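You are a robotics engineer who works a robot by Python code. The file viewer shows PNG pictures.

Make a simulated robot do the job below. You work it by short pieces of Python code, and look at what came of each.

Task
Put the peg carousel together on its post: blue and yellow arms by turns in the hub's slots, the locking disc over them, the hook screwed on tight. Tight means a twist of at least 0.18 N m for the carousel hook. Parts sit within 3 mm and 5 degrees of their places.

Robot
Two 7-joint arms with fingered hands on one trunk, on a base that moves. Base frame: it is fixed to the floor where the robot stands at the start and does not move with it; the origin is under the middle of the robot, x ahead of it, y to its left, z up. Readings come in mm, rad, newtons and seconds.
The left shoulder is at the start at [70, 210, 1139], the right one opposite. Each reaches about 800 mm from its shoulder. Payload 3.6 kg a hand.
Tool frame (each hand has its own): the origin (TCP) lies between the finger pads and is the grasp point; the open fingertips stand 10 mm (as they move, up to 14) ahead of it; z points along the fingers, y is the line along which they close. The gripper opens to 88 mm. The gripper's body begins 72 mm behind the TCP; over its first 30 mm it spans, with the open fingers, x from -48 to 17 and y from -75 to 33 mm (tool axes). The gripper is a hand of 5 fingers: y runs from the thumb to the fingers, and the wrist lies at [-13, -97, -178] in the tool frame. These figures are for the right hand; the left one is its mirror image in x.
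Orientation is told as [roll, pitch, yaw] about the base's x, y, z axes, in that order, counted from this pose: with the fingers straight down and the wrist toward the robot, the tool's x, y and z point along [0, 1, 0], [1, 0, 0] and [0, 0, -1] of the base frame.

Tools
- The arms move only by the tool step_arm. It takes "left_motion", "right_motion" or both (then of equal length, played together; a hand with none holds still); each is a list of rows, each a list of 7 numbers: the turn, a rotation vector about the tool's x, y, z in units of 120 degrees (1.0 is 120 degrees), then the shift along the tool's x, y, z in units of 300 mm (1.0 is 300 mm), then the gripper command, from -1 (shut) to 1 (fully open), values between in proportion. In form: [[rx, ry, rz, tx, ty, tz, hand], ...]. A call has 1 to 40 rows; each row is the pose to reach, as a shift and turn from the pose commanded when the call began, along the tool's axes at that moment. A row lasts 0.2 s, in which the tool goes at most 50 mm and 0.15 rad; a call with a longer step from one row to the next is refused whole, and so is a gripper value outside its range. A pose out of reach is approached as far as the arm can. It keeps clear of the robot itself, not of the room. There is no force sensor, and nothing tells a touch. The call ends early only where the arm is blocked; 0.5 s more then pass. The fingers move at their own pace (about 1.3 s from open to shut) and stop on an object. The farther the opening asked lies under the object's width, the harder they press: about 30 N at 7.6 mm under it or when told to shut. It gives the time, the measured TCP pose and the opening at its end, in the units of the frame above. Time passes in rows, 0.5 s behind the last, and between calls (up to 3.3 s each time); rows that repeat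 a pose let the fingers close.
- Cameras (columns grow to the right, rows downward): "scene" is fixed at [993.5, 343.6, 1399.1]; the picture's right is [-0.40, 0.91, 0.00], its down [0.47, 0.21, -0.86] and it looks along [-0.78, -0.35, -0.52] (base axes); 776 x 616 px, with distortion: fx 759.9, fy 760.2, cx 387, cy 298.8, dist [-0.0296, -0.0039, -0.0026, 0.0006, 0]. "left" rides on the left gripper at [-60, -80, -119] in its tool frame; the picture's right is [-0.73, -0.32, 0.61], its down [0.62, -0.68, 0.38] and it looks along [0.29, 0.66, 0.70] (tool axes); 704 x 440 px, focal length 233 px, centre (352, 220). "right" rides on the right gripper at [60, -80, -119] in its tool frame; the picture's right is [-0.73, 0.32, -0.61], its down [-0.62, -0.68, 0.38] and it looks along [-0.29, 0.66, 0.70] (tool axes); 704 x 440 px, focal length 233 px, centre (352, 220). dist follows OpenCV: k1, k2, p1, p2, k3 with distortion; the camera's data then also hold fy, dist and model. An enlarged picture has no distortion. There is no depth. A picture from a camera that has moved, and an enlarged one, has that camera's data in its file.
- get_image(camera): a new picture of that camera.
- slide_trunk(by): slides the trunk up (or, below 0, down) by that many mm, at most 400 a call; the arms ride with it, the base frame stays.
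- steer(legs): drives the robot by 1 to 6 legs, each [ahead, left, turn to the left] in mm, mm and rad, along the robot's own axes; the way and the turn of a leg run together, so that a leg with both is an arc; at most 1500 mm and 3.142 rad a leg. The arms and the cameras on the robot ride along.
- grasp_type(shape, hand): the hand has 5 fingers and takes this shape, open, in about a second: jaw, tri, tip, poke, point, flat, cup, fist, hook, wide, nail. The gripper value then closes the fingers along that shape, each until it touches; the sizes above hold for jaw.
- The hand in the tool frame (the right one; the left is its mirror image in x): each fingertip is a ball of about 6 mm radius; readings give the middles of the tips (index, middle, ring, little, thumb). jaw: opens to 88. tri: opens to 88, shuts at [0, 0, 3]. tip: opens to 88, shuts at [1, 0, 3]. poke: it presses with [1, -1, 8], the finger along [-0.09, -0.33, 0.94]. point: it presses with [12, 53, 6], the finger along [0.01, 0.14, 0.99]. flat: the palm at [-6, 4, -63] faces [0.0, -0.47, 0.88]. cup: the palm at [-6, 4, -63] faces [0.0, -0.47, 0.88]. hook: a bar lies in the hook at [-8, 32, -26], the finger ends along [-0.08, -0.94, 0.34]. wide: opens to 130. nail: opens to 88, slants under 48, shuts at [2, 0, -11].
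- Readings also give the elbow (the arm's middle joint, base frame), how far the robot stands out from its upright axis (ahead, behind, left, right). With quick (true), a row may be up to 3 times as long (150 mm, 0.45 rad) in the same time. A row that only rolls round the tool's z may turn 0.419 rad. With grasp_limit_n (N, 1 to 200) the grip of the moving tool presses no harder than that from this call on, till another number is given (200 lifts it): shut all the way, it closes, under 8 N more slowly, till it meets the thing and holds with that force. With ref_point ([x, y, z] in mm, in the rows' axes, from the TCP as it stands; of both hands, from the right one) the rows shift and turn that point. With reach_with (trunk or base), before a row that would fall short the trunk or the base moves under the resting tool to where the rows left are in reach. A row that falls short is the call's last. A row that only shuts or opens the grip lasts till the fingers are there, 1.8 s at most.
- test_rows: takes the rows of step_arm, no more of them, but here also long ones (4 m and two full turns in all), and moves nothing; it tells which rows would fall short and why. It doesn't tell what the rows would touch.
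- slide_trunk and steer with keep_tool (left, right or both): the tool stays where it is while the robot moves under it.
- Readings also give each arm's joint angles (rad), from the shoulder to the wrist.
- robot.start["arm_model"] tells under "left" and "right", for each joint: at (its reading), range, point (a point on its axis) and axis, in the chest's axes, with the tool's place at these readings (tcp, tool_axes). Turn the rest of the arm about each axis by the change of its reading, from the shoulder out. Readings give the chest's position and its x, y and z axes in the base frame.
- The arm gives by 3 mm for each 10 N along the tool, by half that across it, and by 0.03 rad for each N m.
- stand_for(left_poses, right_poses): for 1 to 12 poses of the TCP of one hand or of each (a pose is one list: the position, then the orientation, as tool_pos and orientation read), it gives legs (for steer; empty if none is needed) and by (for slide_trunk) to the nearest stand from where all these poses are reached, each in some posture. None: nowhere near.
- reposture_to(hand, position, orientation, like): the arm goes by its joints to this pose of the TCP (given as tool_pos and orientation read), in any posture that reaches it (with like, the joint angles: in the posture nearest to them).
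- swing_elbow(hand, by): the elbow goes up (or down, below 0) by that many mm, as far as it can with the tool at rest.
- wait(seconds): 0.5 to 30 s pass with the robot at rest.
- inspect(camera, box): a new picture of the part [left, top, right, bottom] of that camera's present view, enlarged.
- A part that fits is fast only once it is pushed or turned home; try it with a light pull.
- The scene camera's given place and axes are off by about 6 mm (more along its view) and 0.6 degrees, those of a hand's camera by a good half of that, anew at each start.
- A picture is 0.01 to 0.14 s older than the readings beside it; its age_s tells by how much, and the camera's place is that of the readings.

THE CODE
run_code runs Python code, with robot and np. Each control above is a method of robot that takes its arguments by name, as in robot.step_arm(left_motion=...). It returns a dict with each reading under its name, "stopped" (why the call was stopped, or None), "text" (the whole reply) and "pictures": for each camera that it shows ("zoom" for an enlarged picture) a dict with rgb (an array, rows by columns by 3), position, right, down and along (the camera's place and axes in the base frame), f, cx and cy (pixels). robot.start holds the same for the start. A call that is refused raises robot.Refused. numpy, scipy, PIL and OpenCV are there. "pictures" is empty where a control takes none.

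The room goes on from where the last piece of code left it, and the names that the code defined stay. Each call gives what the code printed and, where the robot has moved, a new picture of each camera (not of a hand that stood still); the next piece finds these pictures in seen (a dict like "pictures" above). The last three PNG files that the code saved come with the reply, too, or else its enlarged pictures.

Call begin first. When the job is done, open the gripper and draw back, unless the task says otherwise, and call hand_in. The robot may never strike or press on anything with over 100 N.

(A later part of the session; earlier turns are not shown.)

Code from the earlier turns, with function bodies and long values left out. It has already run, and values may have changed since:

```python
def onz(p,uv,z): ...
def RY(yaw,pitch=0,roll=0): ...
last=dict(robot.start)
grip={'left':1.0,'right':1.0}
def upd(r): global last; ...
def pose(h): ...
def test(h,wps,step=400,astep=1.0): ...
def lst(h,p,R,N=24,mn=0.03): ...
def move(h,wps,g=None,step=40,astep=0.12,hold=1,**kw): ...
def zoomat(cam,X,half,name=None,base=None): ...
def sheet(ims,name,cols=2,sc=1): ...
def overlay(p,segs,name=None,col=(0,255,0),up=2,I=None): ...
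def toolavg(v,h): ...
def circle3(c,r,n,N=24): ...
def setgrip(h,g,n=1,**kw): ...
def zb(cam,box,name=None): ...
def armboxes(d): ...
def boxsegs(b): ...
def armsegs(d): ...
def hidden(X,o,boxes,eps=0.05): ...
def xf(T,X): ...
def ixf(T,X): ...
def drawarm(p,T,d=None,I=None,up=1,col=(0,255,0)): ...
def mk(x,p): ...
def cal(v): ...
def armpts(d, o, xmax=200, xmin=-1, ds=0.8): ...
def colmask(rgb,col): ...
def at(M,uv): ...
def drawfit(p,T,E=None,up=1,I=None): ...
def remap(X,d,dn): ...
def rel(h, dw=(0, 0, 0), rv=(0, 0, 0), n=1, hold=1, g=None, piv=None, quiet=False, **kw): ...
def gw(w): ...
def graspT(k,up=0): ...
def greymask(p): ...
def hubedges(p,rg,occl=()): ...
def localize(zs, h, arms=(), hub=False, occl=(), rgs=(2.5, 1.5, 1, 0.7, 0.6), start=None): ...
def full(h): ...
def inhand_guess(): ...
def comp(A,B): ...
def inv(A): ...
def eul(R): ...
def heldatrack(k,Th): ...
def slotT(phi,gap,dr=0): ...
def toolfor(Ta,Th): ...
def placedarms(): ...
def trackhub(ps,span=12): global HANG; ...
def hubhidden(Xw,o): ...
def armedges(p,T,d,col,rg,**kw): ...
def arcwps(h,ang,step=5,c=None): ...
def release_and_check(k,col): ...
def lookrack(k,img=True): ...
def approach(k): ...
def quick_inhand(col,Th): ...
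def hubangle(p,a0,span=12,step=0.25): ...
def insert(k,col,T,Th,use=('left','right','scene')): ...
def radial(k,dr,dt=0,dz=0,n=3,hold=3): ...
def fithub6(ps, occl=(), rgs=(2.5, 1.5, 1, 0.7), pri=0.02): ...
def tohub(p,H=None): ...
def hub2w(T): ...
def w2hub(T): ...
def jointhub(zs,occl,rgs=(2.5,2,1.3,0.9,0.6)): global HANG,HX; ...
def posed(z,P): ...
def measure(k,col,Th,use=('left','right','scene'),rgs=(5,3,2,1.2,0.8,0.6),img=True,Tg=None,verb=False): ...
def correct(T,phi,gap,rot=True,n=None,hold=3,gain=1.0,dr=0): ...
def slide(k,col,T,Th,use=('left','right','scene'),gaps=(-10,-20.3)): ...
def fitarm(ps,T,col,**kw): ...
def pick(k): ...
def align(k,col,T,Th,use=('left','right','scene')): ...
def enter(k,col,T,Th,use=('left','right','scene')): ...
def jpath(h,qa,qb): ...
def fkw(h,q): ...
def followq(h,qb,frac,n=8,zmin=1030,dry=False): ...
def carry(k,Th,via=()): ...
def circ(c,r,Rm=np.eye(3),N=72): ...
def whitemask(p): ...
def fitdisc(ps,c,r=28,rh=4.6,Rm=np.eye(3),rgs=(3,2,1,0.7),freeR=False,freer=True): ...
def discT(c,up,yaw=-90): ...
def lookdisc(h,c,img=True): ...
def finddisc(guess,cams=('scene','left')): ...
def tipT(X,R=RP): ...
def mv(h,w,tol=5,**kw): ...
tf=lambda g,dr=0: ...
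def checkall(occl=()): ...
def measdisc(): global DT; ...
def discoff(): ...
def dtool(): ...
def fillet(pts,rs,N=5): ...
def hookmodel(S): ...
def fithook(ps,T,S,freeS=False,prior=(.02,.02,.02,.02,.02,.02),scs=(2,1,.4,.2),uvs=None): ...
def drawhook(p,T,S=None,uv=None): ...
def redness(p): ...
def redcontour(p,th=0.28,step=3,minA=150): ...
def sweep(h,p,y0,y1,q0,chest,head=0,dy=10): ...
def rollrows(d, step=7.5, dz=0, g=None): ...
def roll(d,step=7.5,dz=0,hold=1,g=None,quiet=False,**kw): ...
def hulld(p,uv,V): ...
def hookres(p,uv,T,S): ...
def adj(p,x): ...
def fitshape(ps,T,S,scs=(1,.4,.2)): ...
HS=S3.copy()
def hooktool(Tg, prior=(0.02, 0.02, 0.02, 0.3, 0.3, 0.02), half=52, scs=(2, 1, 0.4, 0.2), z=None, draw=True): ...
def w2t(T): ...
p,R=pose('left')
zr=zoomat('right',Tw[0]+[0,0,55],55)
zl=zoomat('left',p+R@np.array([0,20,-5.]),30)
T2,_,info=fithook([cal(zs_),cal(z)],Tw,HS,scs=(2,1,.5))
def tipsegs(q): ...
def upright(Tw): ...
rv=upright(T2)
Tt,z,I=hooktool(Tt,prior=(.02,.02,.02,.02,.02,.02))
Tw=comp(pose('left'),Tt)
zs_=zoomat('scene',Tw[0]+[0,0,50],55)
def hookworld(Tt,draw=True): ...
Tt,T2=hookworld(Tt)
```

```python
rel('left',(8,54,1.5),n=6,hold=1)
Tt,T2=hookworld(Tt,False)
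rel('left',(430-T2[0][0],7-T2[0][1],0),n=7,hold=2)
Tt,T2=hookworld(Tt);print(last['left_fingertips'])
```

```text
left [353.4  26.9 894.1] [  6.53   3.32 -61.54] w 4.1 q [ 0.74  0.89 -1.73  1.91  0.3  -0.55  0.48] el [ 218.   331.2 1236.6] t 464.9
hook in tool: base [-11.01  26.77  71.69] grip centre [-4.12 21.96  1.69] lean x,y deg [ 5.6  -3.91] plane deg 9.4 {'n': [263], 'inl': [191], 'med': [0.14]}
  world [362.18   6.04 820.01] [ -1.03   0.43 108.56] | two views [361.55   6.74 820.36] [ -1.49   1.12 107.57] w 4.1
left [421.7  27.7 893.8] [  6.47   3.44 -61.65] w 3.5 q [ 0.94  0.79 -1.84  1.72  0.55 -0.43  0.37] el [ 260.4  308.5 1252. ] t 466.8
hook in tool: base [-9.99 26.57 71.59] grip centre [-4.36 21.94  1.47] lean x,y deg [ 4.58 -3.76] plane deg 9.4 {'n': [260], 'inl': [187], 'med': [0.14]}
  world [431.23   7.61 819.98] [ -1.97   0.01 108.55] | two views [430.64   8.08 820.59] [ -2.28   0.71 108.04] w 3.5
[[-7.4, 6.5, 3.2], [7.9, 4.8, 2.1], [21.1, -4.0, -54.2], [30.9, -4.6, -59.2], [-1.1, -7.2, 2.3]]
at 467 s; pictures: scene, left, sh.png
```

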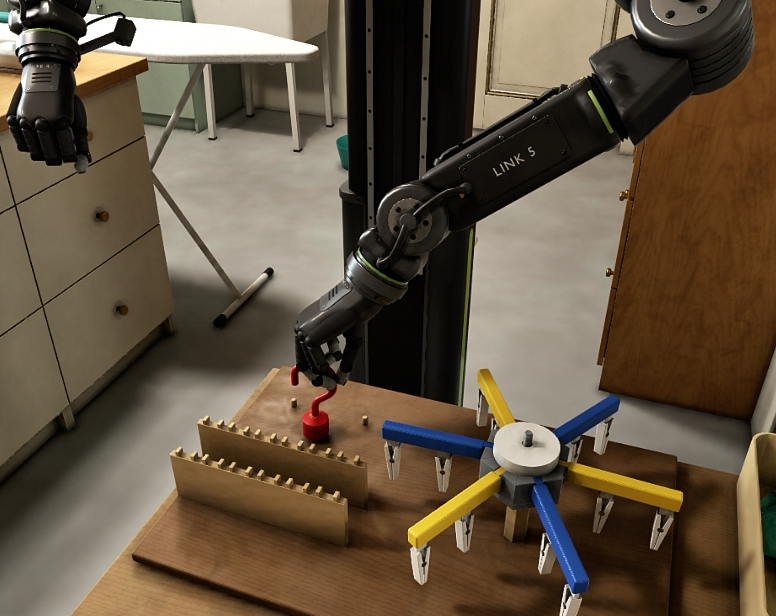

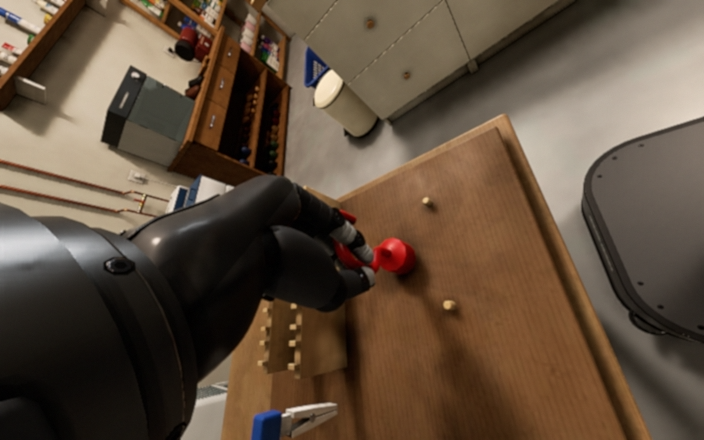

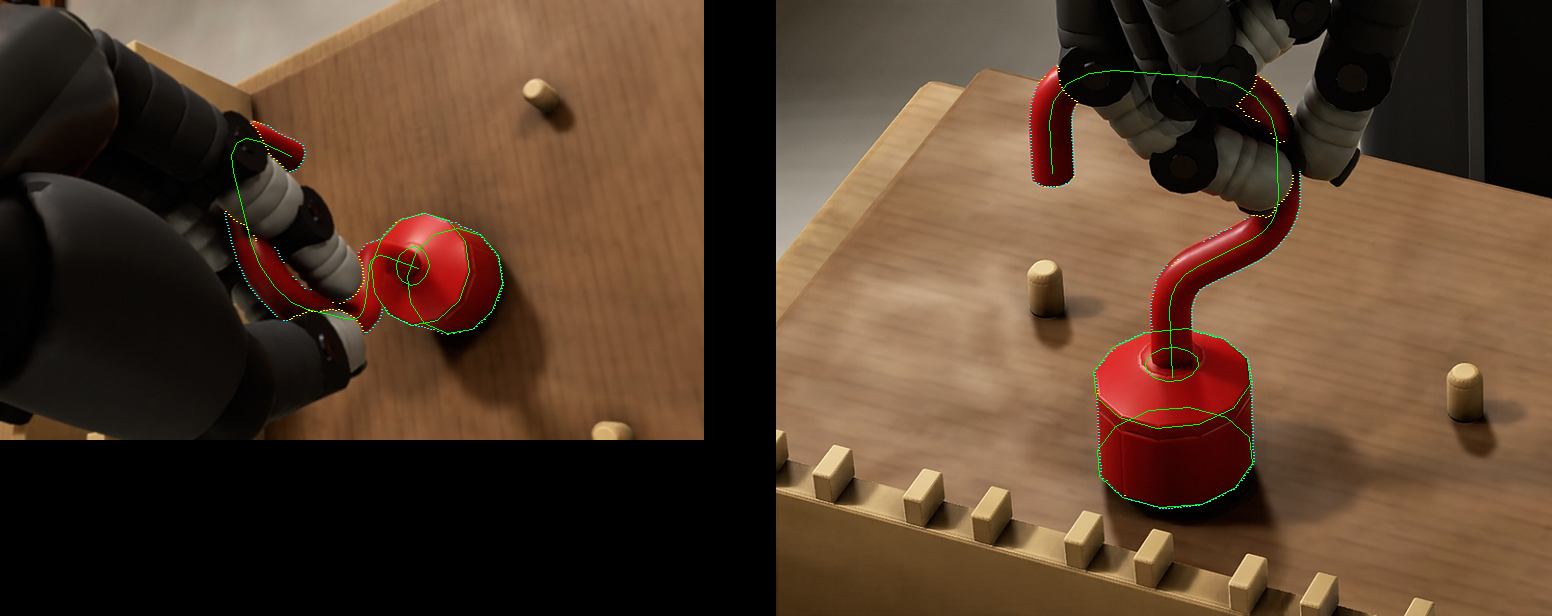

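```python
rel('left',(0,0,816.5-T2[0][2]),rv=upright(T2),piv=T2[0],n=3,hold=2)
Tt,T2=hookworld(Tt,False)
setgrip('left',gw(12),n=2)
Tt,T2=hookworld(Tt)
```

```text
left [424.   27.3 890.4] [  4.47   4.47 -61.82] w 3.1 q [ 0.99  0.76 -1.9   1.67  0.67 -0.41  0.33] el [ 273.8  302.2 1258.2] t 468.1
hook in tool: base [-9.41 26.97 71.4 ] grip centre [-4.24 21.96  1.27] lean x,y deg [ 4.2  -4.07] plane deg 9.2 {'n': [254], 'inl': [177], 'med': [0.15]}
  world [431.88   7.46 816.81] [ -0.18  -0.43 108.65] | two views [431.07   7.98 816.42] [ -0.07   0.14 107.77] w 3.1
left [423.8  27.5 890.1] [  4.47   4.47 -61.82] w 10.6 q [ 0.99  0.76 -1.9   1.67  0.67 -0.4   0.33] el [ 272.1  303.  1259. ] t 469.9
  tips [[-7.0, 10.8, 2.8], [7.1, 9.1, 3.2], [21.1, -4.0, -54.2], [30.9, -4.6, -59.2], [-1.1, -11.0, 2.1]]
hook in tool: base [-9.28 27.53 70.86] grip centre [-3.6  24.83  0.65] lean x,y deg [ 4.62 -2.2 ] plane deg 9.3 {'n': [263], 'inl': [214], 'med': [0.15]}
  world [432.02   7.21 817.05] [  0.52  -2.2  108.64] | two views [431.19   7.84 816.84] [  0.43  -1.71 108.6 ] w 10.6
at 470 s; pictures: scene, left, sh.png
```

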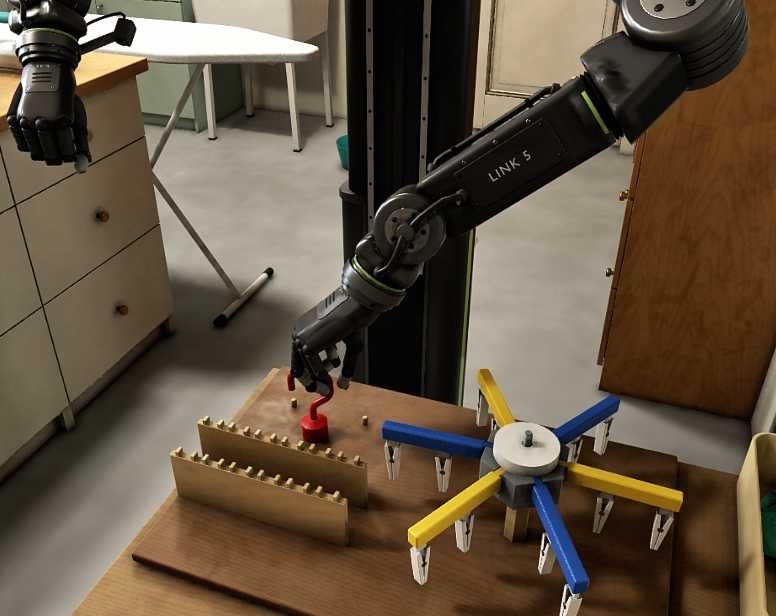

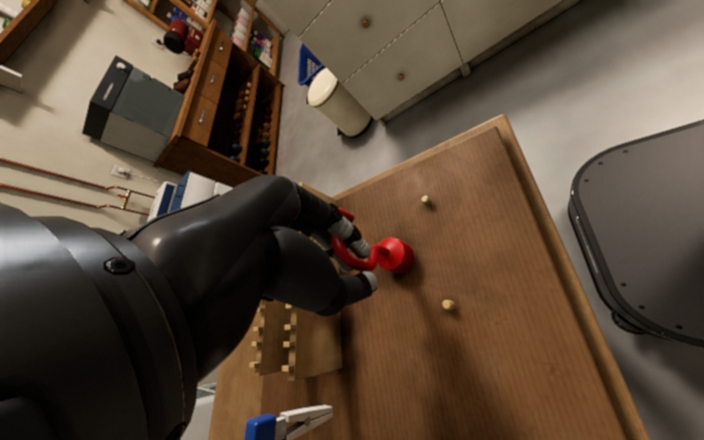

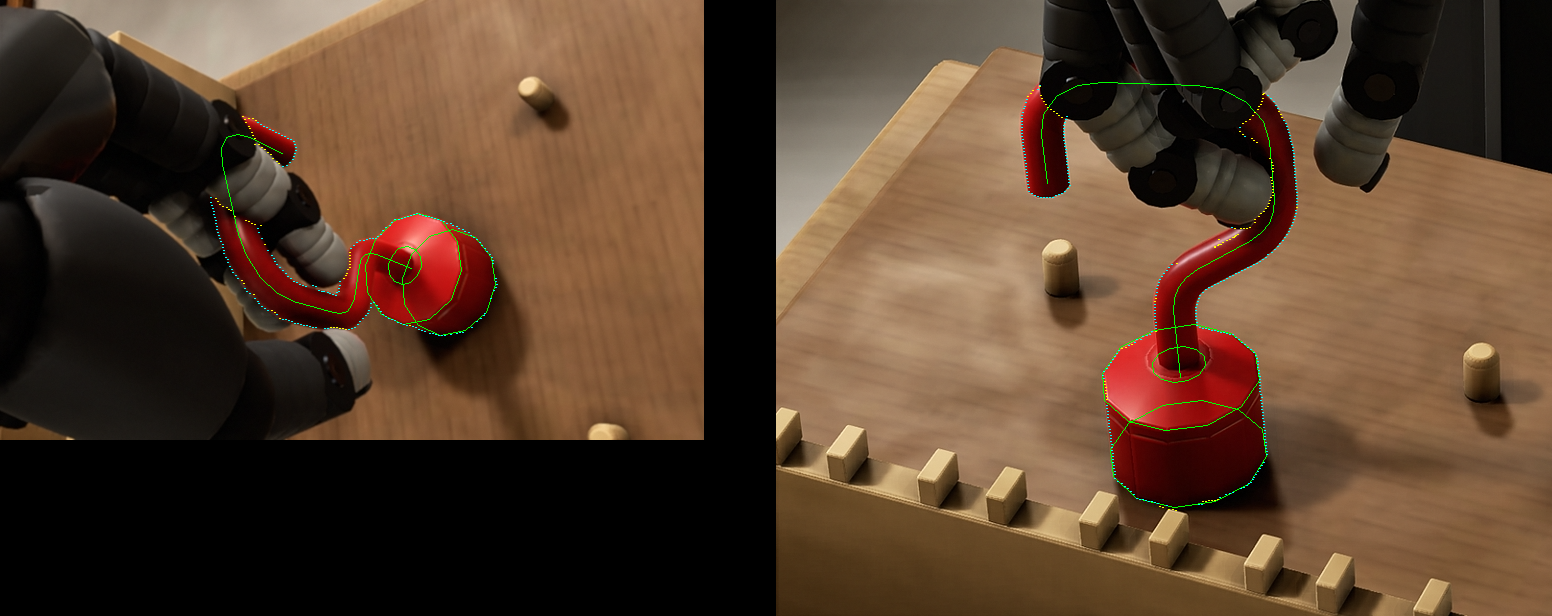

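```python
r=upd(robot.grasp_type(shape='tip',hand='right'));grip['right']=1
setgrip('right',gw(24),n=1)
PHI=55
RR=RY(0,roll=PHI);print(RR.T)
HB=np.array([431.5,7.6,816.4])
PT=HB+[0,0,30]-RR[:,2]*3
wa=(np.array([425,-170,990.]),RY(10,roll=30));wb=(PT-RR[:,2]*110,RR)
print(test('right',[wa,wb,(PT,RR)],step=35,astep=.12)['text'])
print([(round(m,2),q) for m,q in lst('right',PT,RR)])
```

```text
right [ 419.3 -292.  1069.1] [ 0.   -0.06 30.14] w 24.4 q [ 1.62  1.16 -2.21  2.28  0.52 -0.69  1.11] el [ 223.5 -582.4 1387.2] t 472.4
  tips [[-0.2, 18.6, 4.3], [-7.4, -3.1, -39.8], [-20.8, -6.1, -47.2], [-30.9, -7.6, -52.3], [-0.1, -19.4, 3.0]]
[[ 0.    0.57  0.82]
 [ 1.    0.    0.  ]
 [ 0.    0.82 -0.57]]
every row is in reach
right fingertips at the last pose, as now bent (base frame): [[450.0, 11.0, 847.0], [429.0, -30.0, 867.0], [426.0, -43.0, 859.0], [425.0, -53.0, 854.0], [413.0, 10.0, 848.0]]
[(np.float64(0.6), array([ 0.51,  0.2 , -1.57,  1.02,  1.79,  0.31,  0.2 ])), (np.float64(0.52), array([ 0.24,  0.12, -1.  ,  1.02, -2.32, -0.02, -2.48])), (np.float64(0.52), array([ 0.23,  0.11, -0.99,  1.02,  0.45,  0.02,  1.02])), (np.float64(0.5), array([ 0.21,  0.1 , -0.94,  1.02,  2.36, -0.02, -0.93])), (np.float64(0.35), array([ 0.82,  0.09, -2.22,  1.02, -1.01, -0.63, -2.66]))]
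at 472 s; pictures: scene, right
```

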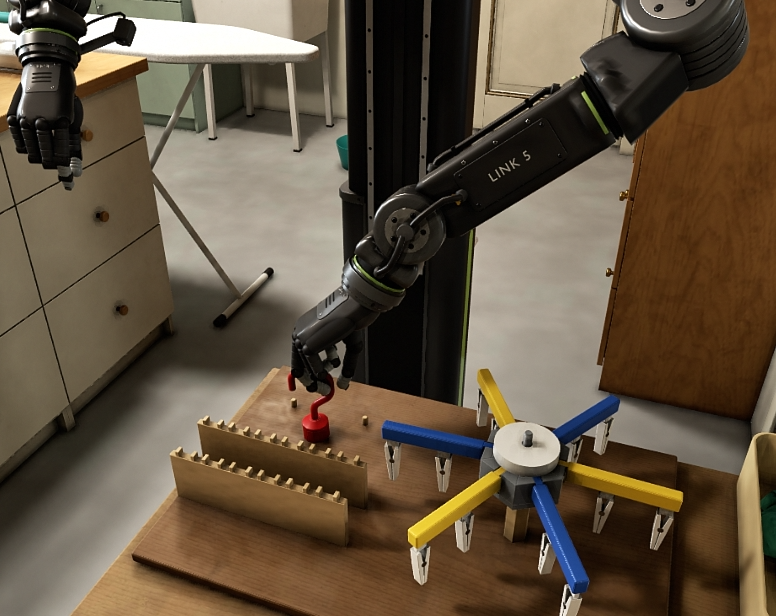

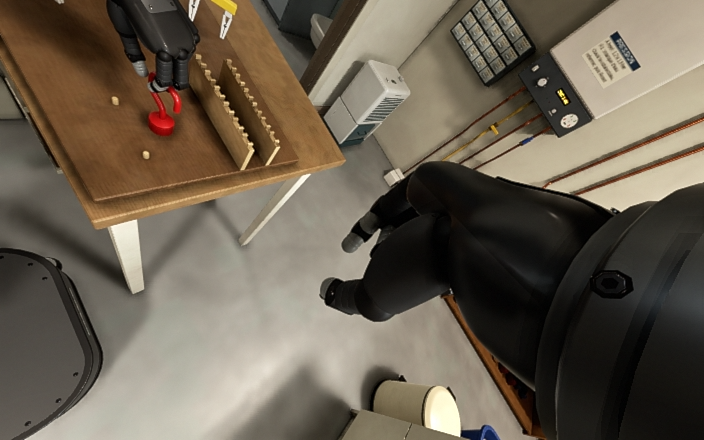

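```python
fr=cal(full('right'))
print('rack near plate foot',onz(fr,(245,169),816.4),onz(fr,(190,90),816.4))
move('right',[wa,wb],step=25,astep=.09,hold=2)
Tt,T2=hookworld(Tt,False)
zr=zoomat('right',HB+[0,0,45],60);zs_=zoomat('scene',pose('right')[0]+[0,20,-20],110)
sheet([drawhook(cal(zr),T2),zs_['rgb']],'sh.png')
```

```text
rack near plate foot [522.59 -79.25 816.4 ] [497.01  85.03 816.4 ]
right [432.3 -84.3 911.4] [55.   -0.11 -0.17] w 23.6 q [ 0.32  0.54 -1.19  1.51 -0.5  -0.17  2.26] el [ 172.4 -440.6 1140.6] t 475.8
hook in tool: base [-10.3   25.57  70.2 ] grip centre [-3.84 23.75  0.02] lean x,y deg [ 5.25 -1.48] plane deg 8.3 {'n': [278], 'inl': [228], 'med': [0.12]}
  world [429.73   7.89 817.08] [  1.28  -2.86 109.69] | two views [428.91   8.88 816.53] [  1.19  -2.56 109.86] w 11.4
at 476 s; pictures: scene, right, sh.png
```

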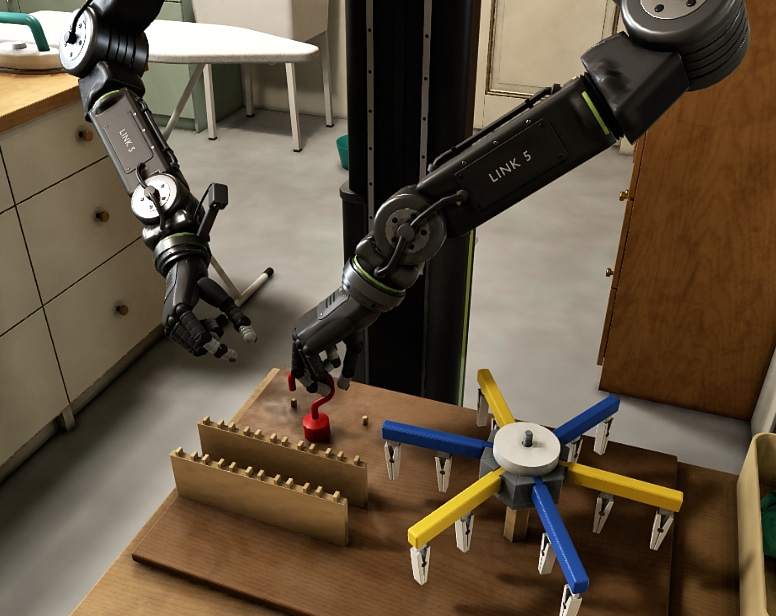

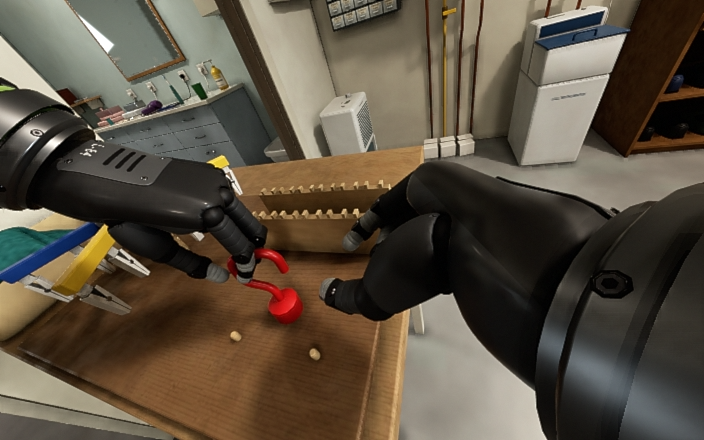

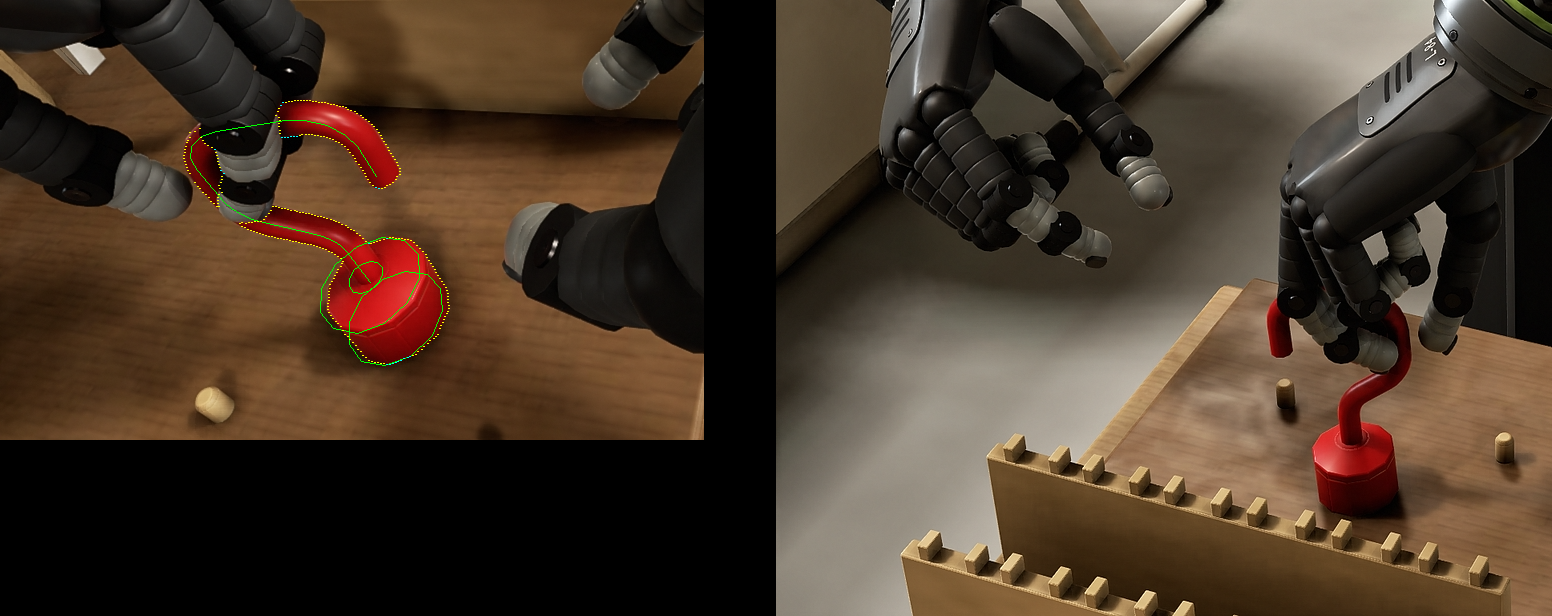

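```python
a=T2[1][:,2];rel('left',(-a[0]*80,-a[1]*80,0),n=2,hold=1)
Tt,T2=hookworld(Tt,False)
PT=T2[0]+[0,0,30]-RR[:,2]*3.5
mv('right',(PT-RR[:,2]*25+[0,0,2],RR),step=15,hold=2)
def rtips(draw=True):
    global Tt,T2
    Tt,T2=hookworld(Tt,False);p,R=pose('right');tips=[p+R@np.array(last['right_fingertips'][i]) for i in (0,4)]
    X=T2[0]+[0,-10,35];zs=[cal(zoomat(c,X,42)) for c in ('left','scene','right')]
    print('right tips rel hook base',[t-T2[0] for t in tips])
    sheet([overlay(q,np.concatenate([circle3(t,5.5,t-q['position']) for t in tips]),up=1) for q in zs],'sh.png')
    return zs
zs=rtips()
```

```text
left [421.8  30.5 890. ] [  4.47   4.47 -61.82] w 9.7 q [ 0.99  0.77 -1.9   1.68  0.66 -0.41  0.33] el [ 271.3  303.2 1257.4] t 477.5
hook in tool: base [-11.24  25.2   70.48] grip centre [-4.48 22.77  0.35] lean x,y deg [ 5.5  -1.98] plane deg 9.6 {'n': [277], 'inl': [216], 'med': [0.14]}
  world [425.74  10.59 816.79] [  1.44  -2.33 108.38] | two views [424.83  11.38 816.28] [  1.34  -1.88 108.33] w 9.7
right [423.8 -10.4 864. ] [55.18 -0.06 -0.11] w 23.6 q [ 0.22  0.23 -1.04  1.2  -0.63 -0.07  2.16] el [ 157.3 -353.5 1106.4] t 479.6
hook in tool: base [-10.58  22.14  70.77] grip centre [-4.23 22.61  0.56] lean x,y deg [5.16 0.38] plane deg 8.5 {'n': [275], 'inl': [230], 'med': [0.13]}
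  world [425.1   13.58 817.17] [  1.4   -4.73 109.61] | two views [424.47  14.2  817.21] [  1.25  -4.11 110.42] w 10.4
right tips rel hook base [array([ 17.23, -20.93,  44.96]), array([-20.07, -22.15,  44.97])]
at 480 s; pictures: scene, right, sh.png
```

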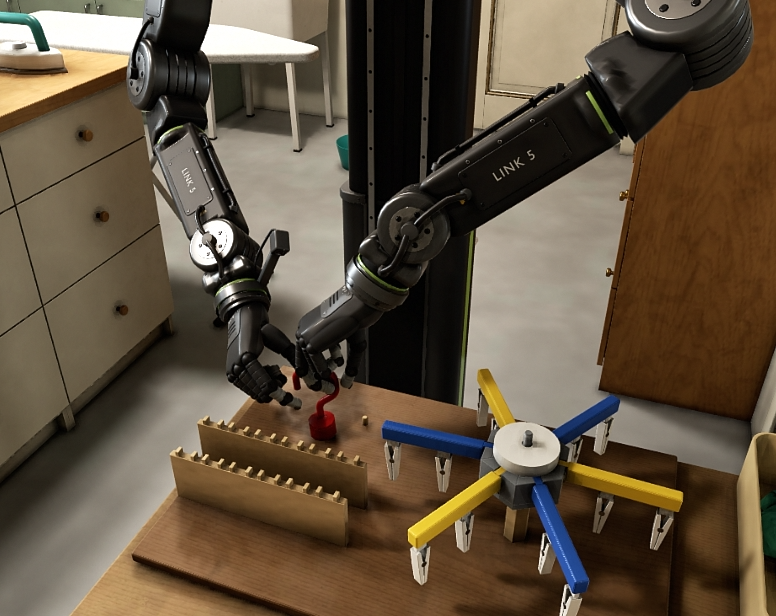

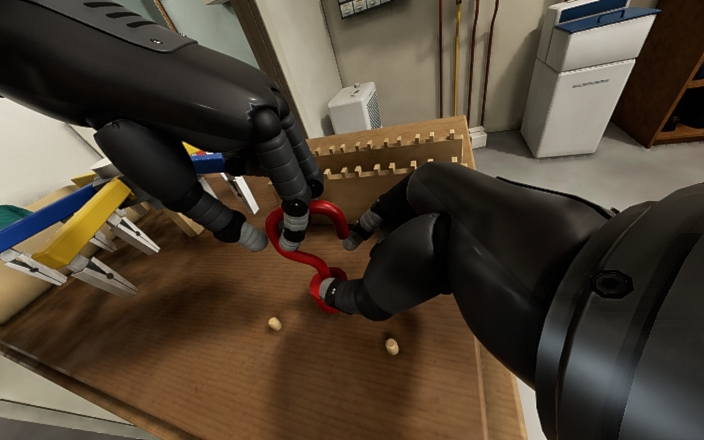

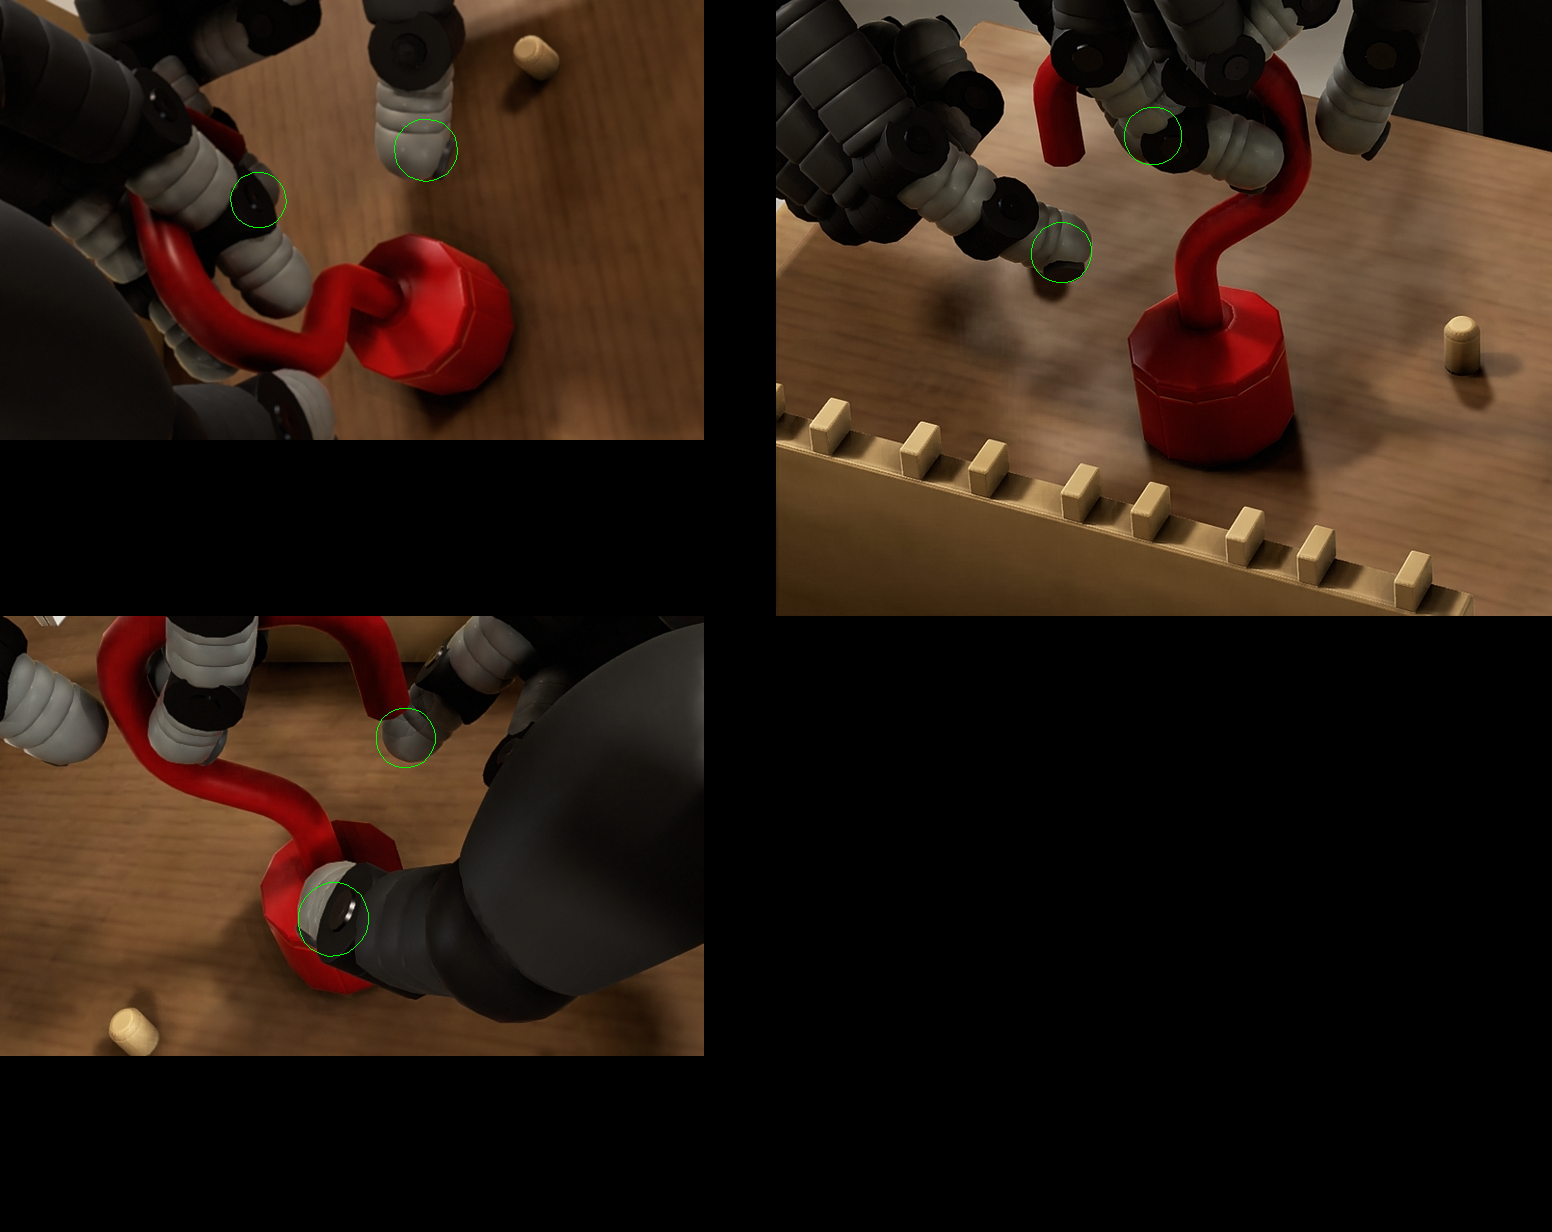

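```python
rel('right',(1.6,20.5,-14.5),n=3,hold=1)
setgrip('right',gw(11),n=1,grasp_limit_n=10)
zs=rtips()
```

```text
right [426.2  10.4 850.8] [55.18 -0.06 -0.11] w 23.6 q [ 0.2   0.11 -0.95  1.06 -0.69 -0.    2.11] el [ 154.5 -322.1 1098.8] t 481.0
right [426.2  10.4 850.7] [55.18 -0.06 -0.11] w 12.9 q [ 0.2   0.11 -0.95  1.06 -0.68 -0.    2.11] el [ 154.5 -322.1 1098.8] t 482.2
  tips [[1.3, 10.1, 2.8], [-7.8, -3.3, -39.6], [-20.6, -6.5, -47.3], [-30.4, -6.2, -52.3], [0.6, -11.7, 1.2]]
hook in tool: base [-13.9   22.95  70.45] grip centre [-4.59 23.11  0.57] lean x,y deg [7.57 0.13] plane deg 10.5 {'n': [307], 'inl': [224], 'med': [0.16]}
  world [422.54  11.32 817.22] [  3.9   -3.99 107.6 ] | two views [421.89  12.18 817.21] [  3.49  -3.43 107.98] w 9.3
right tips rel hook base [array([14.41,  1.24, 32.97]), array([-7.39, -0.43, 33.29])]
at 482 s; pictures: scene, right, sh.png
```

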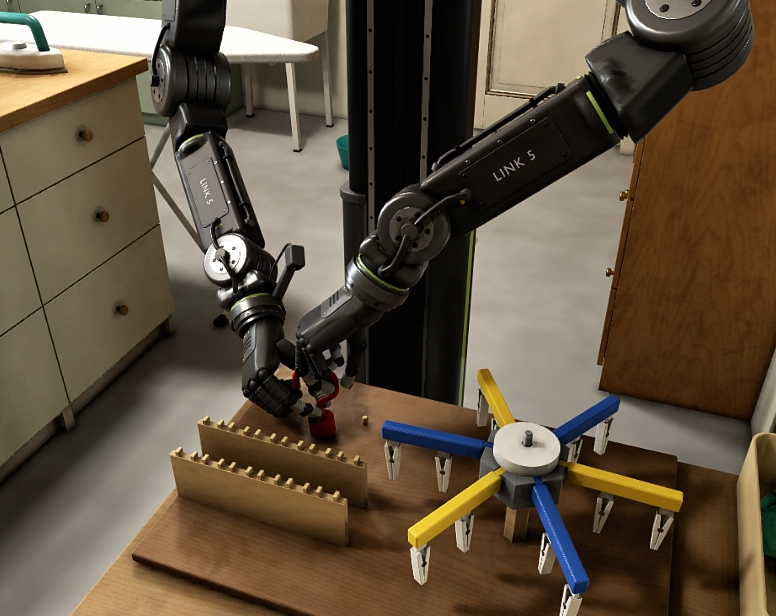

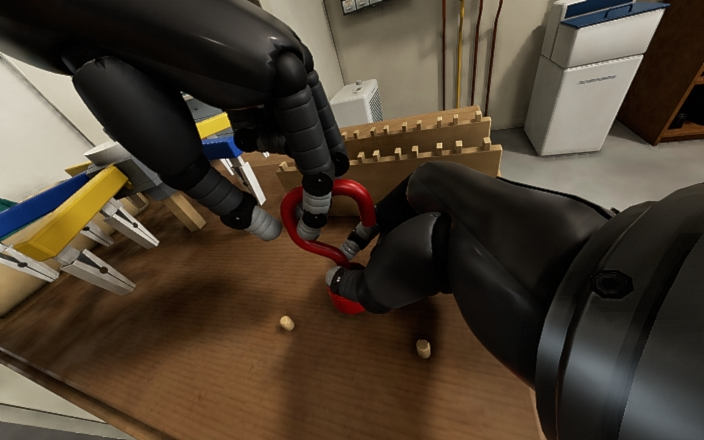

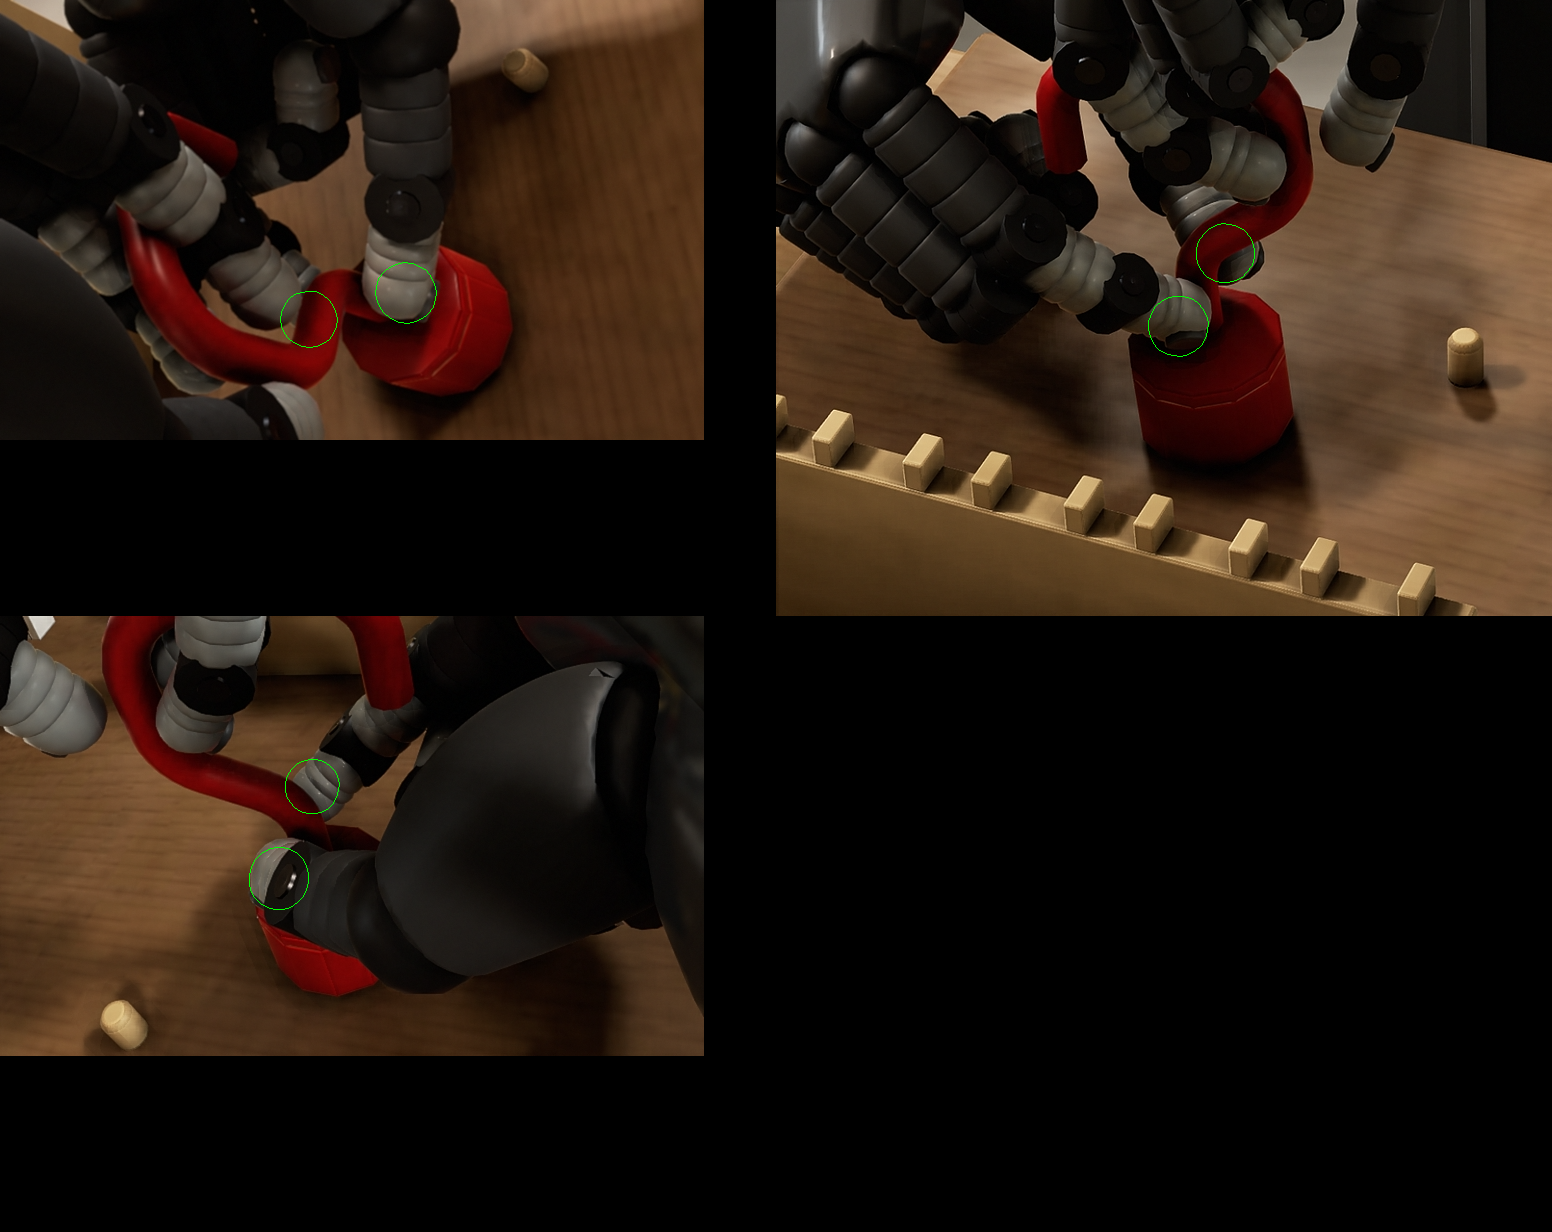

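```python
rel('right',(-1.0,-0.8,-9.5),n=4,hold=2)
zs=rtips()
```

```text
right [424.3  10.1 843.3] [55.29 -0.11 -0.11] w 10.5 q [ 0.18  0.07 -0.89  1.01 -0.71  0.05  2.07] el [ 151.4 -310.2 1100.7] t 484.0
hook in tool: base [-12.03  24.34  71.26] grip centre [-4.19 22.78  1.22] lean x,y deg [ 6.37 -1.27] plane deg 11.1 {'n': [316], 'inl': [212], 'med': [0.2]}
  world [424.39  11.12 816.48] [  2.48  -2.77 106.9 ] | two views [423.86  12.11 816.69] [  2.06  -2.17 107.39] w 8.9
right tips rel hook base [array([10.75,  1.73, 26.45]), array([-12.15,   0.79,  25.15])]
at 484 s; pictures: scene, right, sh.png
```

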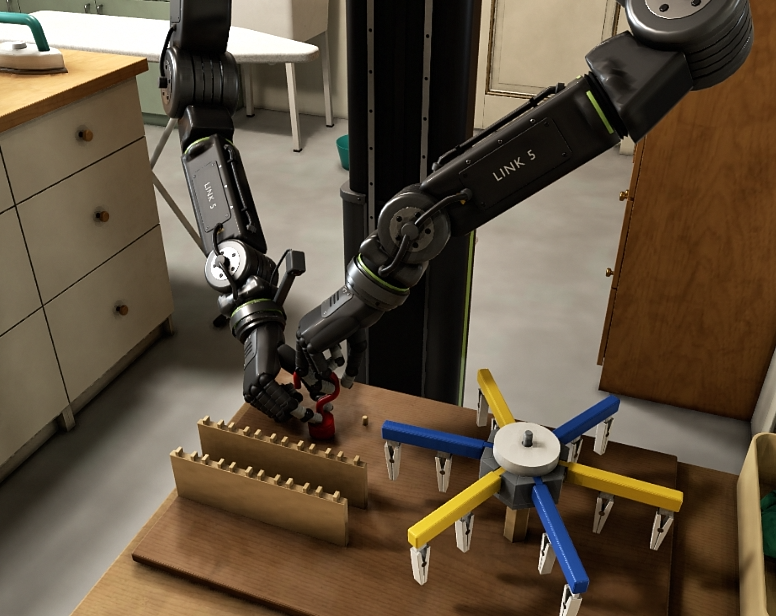

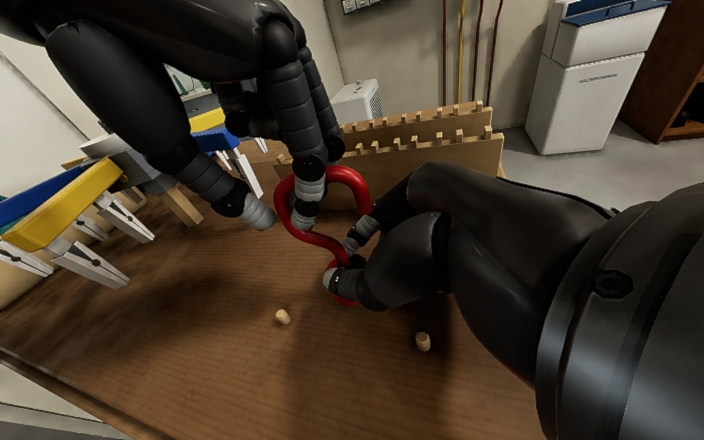

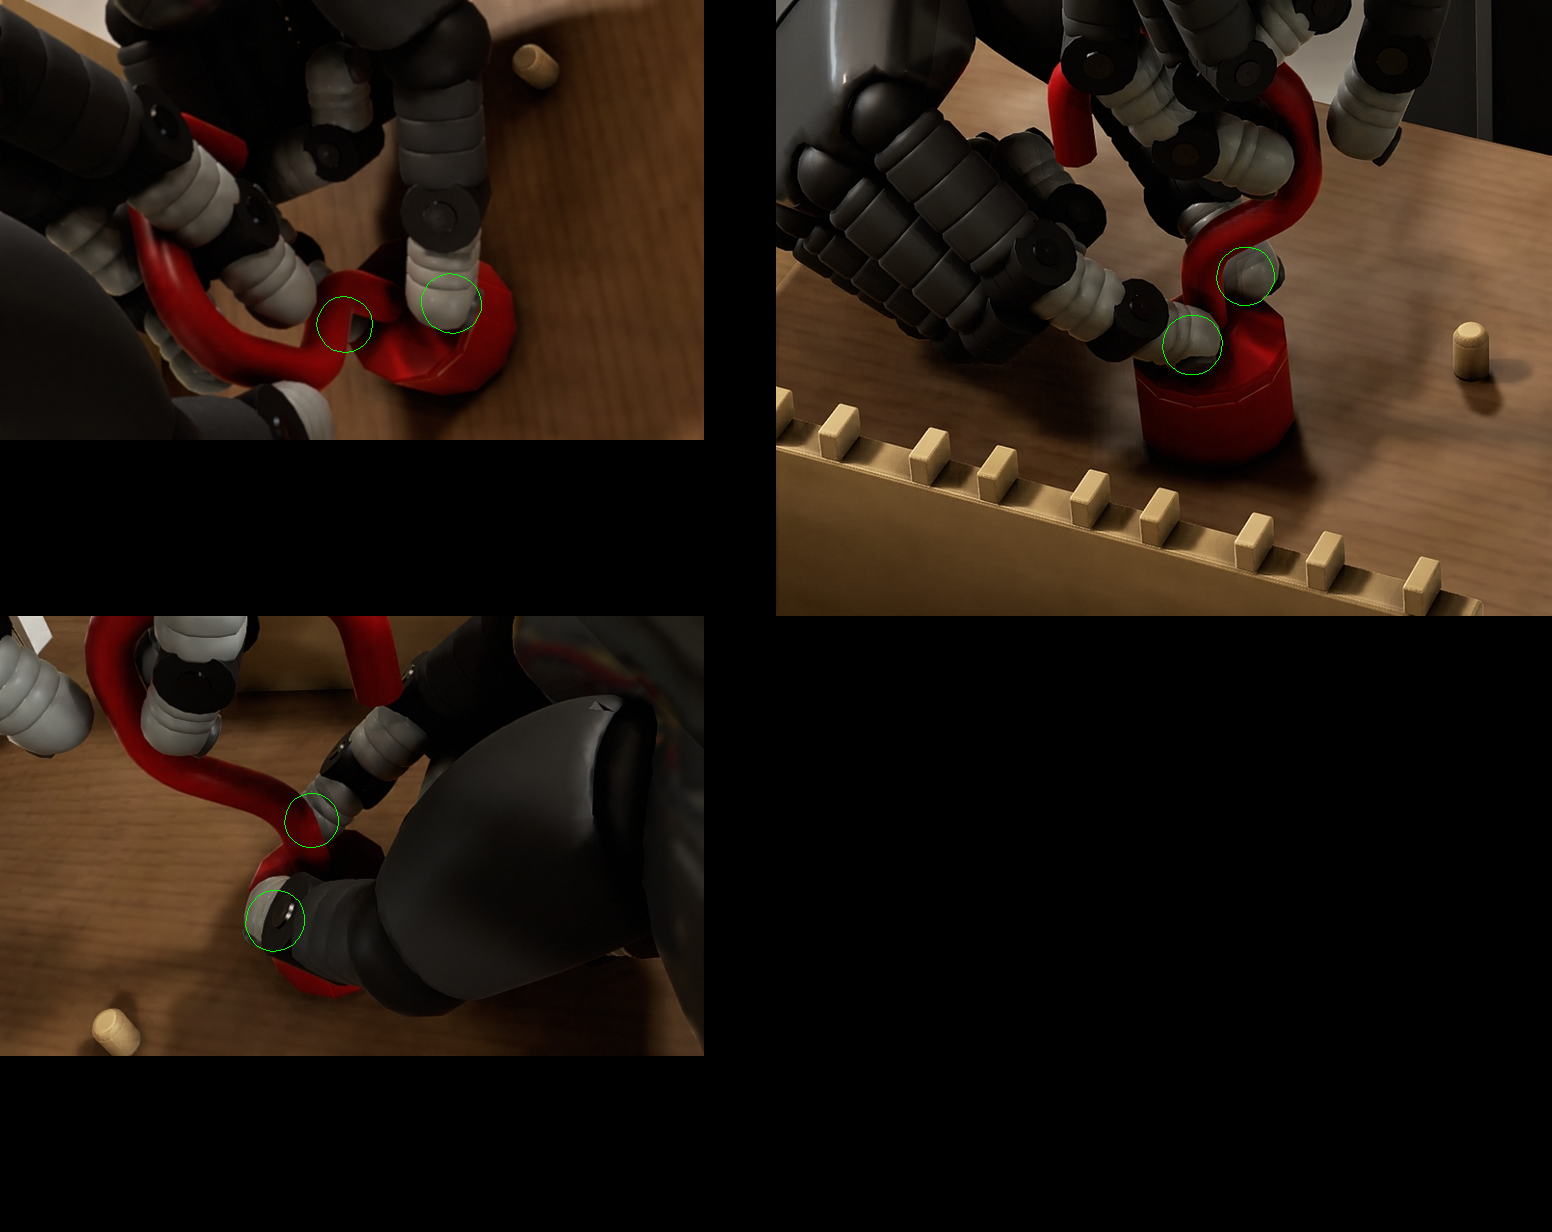

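```python
a=T2[1][:,2];rel('left',(-a[0]*85,-a[1]*85,0),n=2,hold=0,quiet=True)
rel('right',(0,0,-1.5),n=1,hold=1)
Tt,T2=hookworld(Tt,False)
def hookworld2(T2,draw=True):
    # guess from the last world pose
    return hookworld(comp(inv(pose('left')),T2),draw)
u=-T2[1][:,0]
rel('left',u*0.8+[0,0,5],n=3,hold=1);Tt,T2=hookworld2(T2,False)
rel('left',u*0.8+[0,0,5],n=3,hold=1);Tt=comp(inv(pose('left')),T2);zs=rtips()
```

```text
right [424.7  10.  843.4] [55.52 -0.29 -0.06] w 9.7 q [ 0.17  0.07 -0.88  1.   -0.71  0.06  2.06] el [ 147.6 -310.2 1099. ] t 486.0
hook in tool: base [-9.63 28.77 71.13] grip centre [-3.76 23.73  1.05] lean x,y deg [ 4.77 -4.09] plane deg 9.5 {'n': [301], 'inl': [191], 'med': [0.19]}
  world [424.72  10.41 815.55] [  0.38  -0.29 108.39] | two views [424.13  10.76 816.03] [  0.22   0.23 108.82] w 10.2
left [417.2  33.9 894.1] [  4.47   4.58 -61.82] w 9.8 q [ 0.99  0.78 -1.89  1.71  0.65 -0.42  0.33] el [ 267.7  309.5 1262.5] t 487.4
hook in tool: base [-10.33  28.76  75.61] grip centre [-3.98 24.    5.56] lean x,y deg [ 5.16 -3.87] plane deg 9.8 {'n': [293], 'inl': [181], 'med': [0.18]}
  world [424.78  11.43 815.75] [  0.83  -0.53 108.15] | two views [424.63  11.29 816.55] [  0.49   0.04 108.29] w 9.8
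left [417.8  32.9 899.8] [  4.47   4.47 -61.82] w 9.6 q [ 1.    0.79 -1.89  1.72  0.66 -0.43  0.33] el [ 271.1  310.5 1264.3] t 488.4
hook in tool: base [-10.12  28.2   80.22] grip centre [-3.86 23.63 10.15] lean x,y deg [ 5.09 -3.71] plane deg 9.4 {'n': [294], 'inl': [182], 'med': [0.19]}
  world [426.    11.32 816.92] [  0.74  -0.63 108.47] | two views [425.65  11.6  817.48] [  0.47  -0.07 108.32] w 9.6
right tips rel hook base [array([ 9.37,  1.39, 24.8 ]), array([-10.74,   1.08,  25.79])]
at 488 s; pictures: scene, left, sh.png
```

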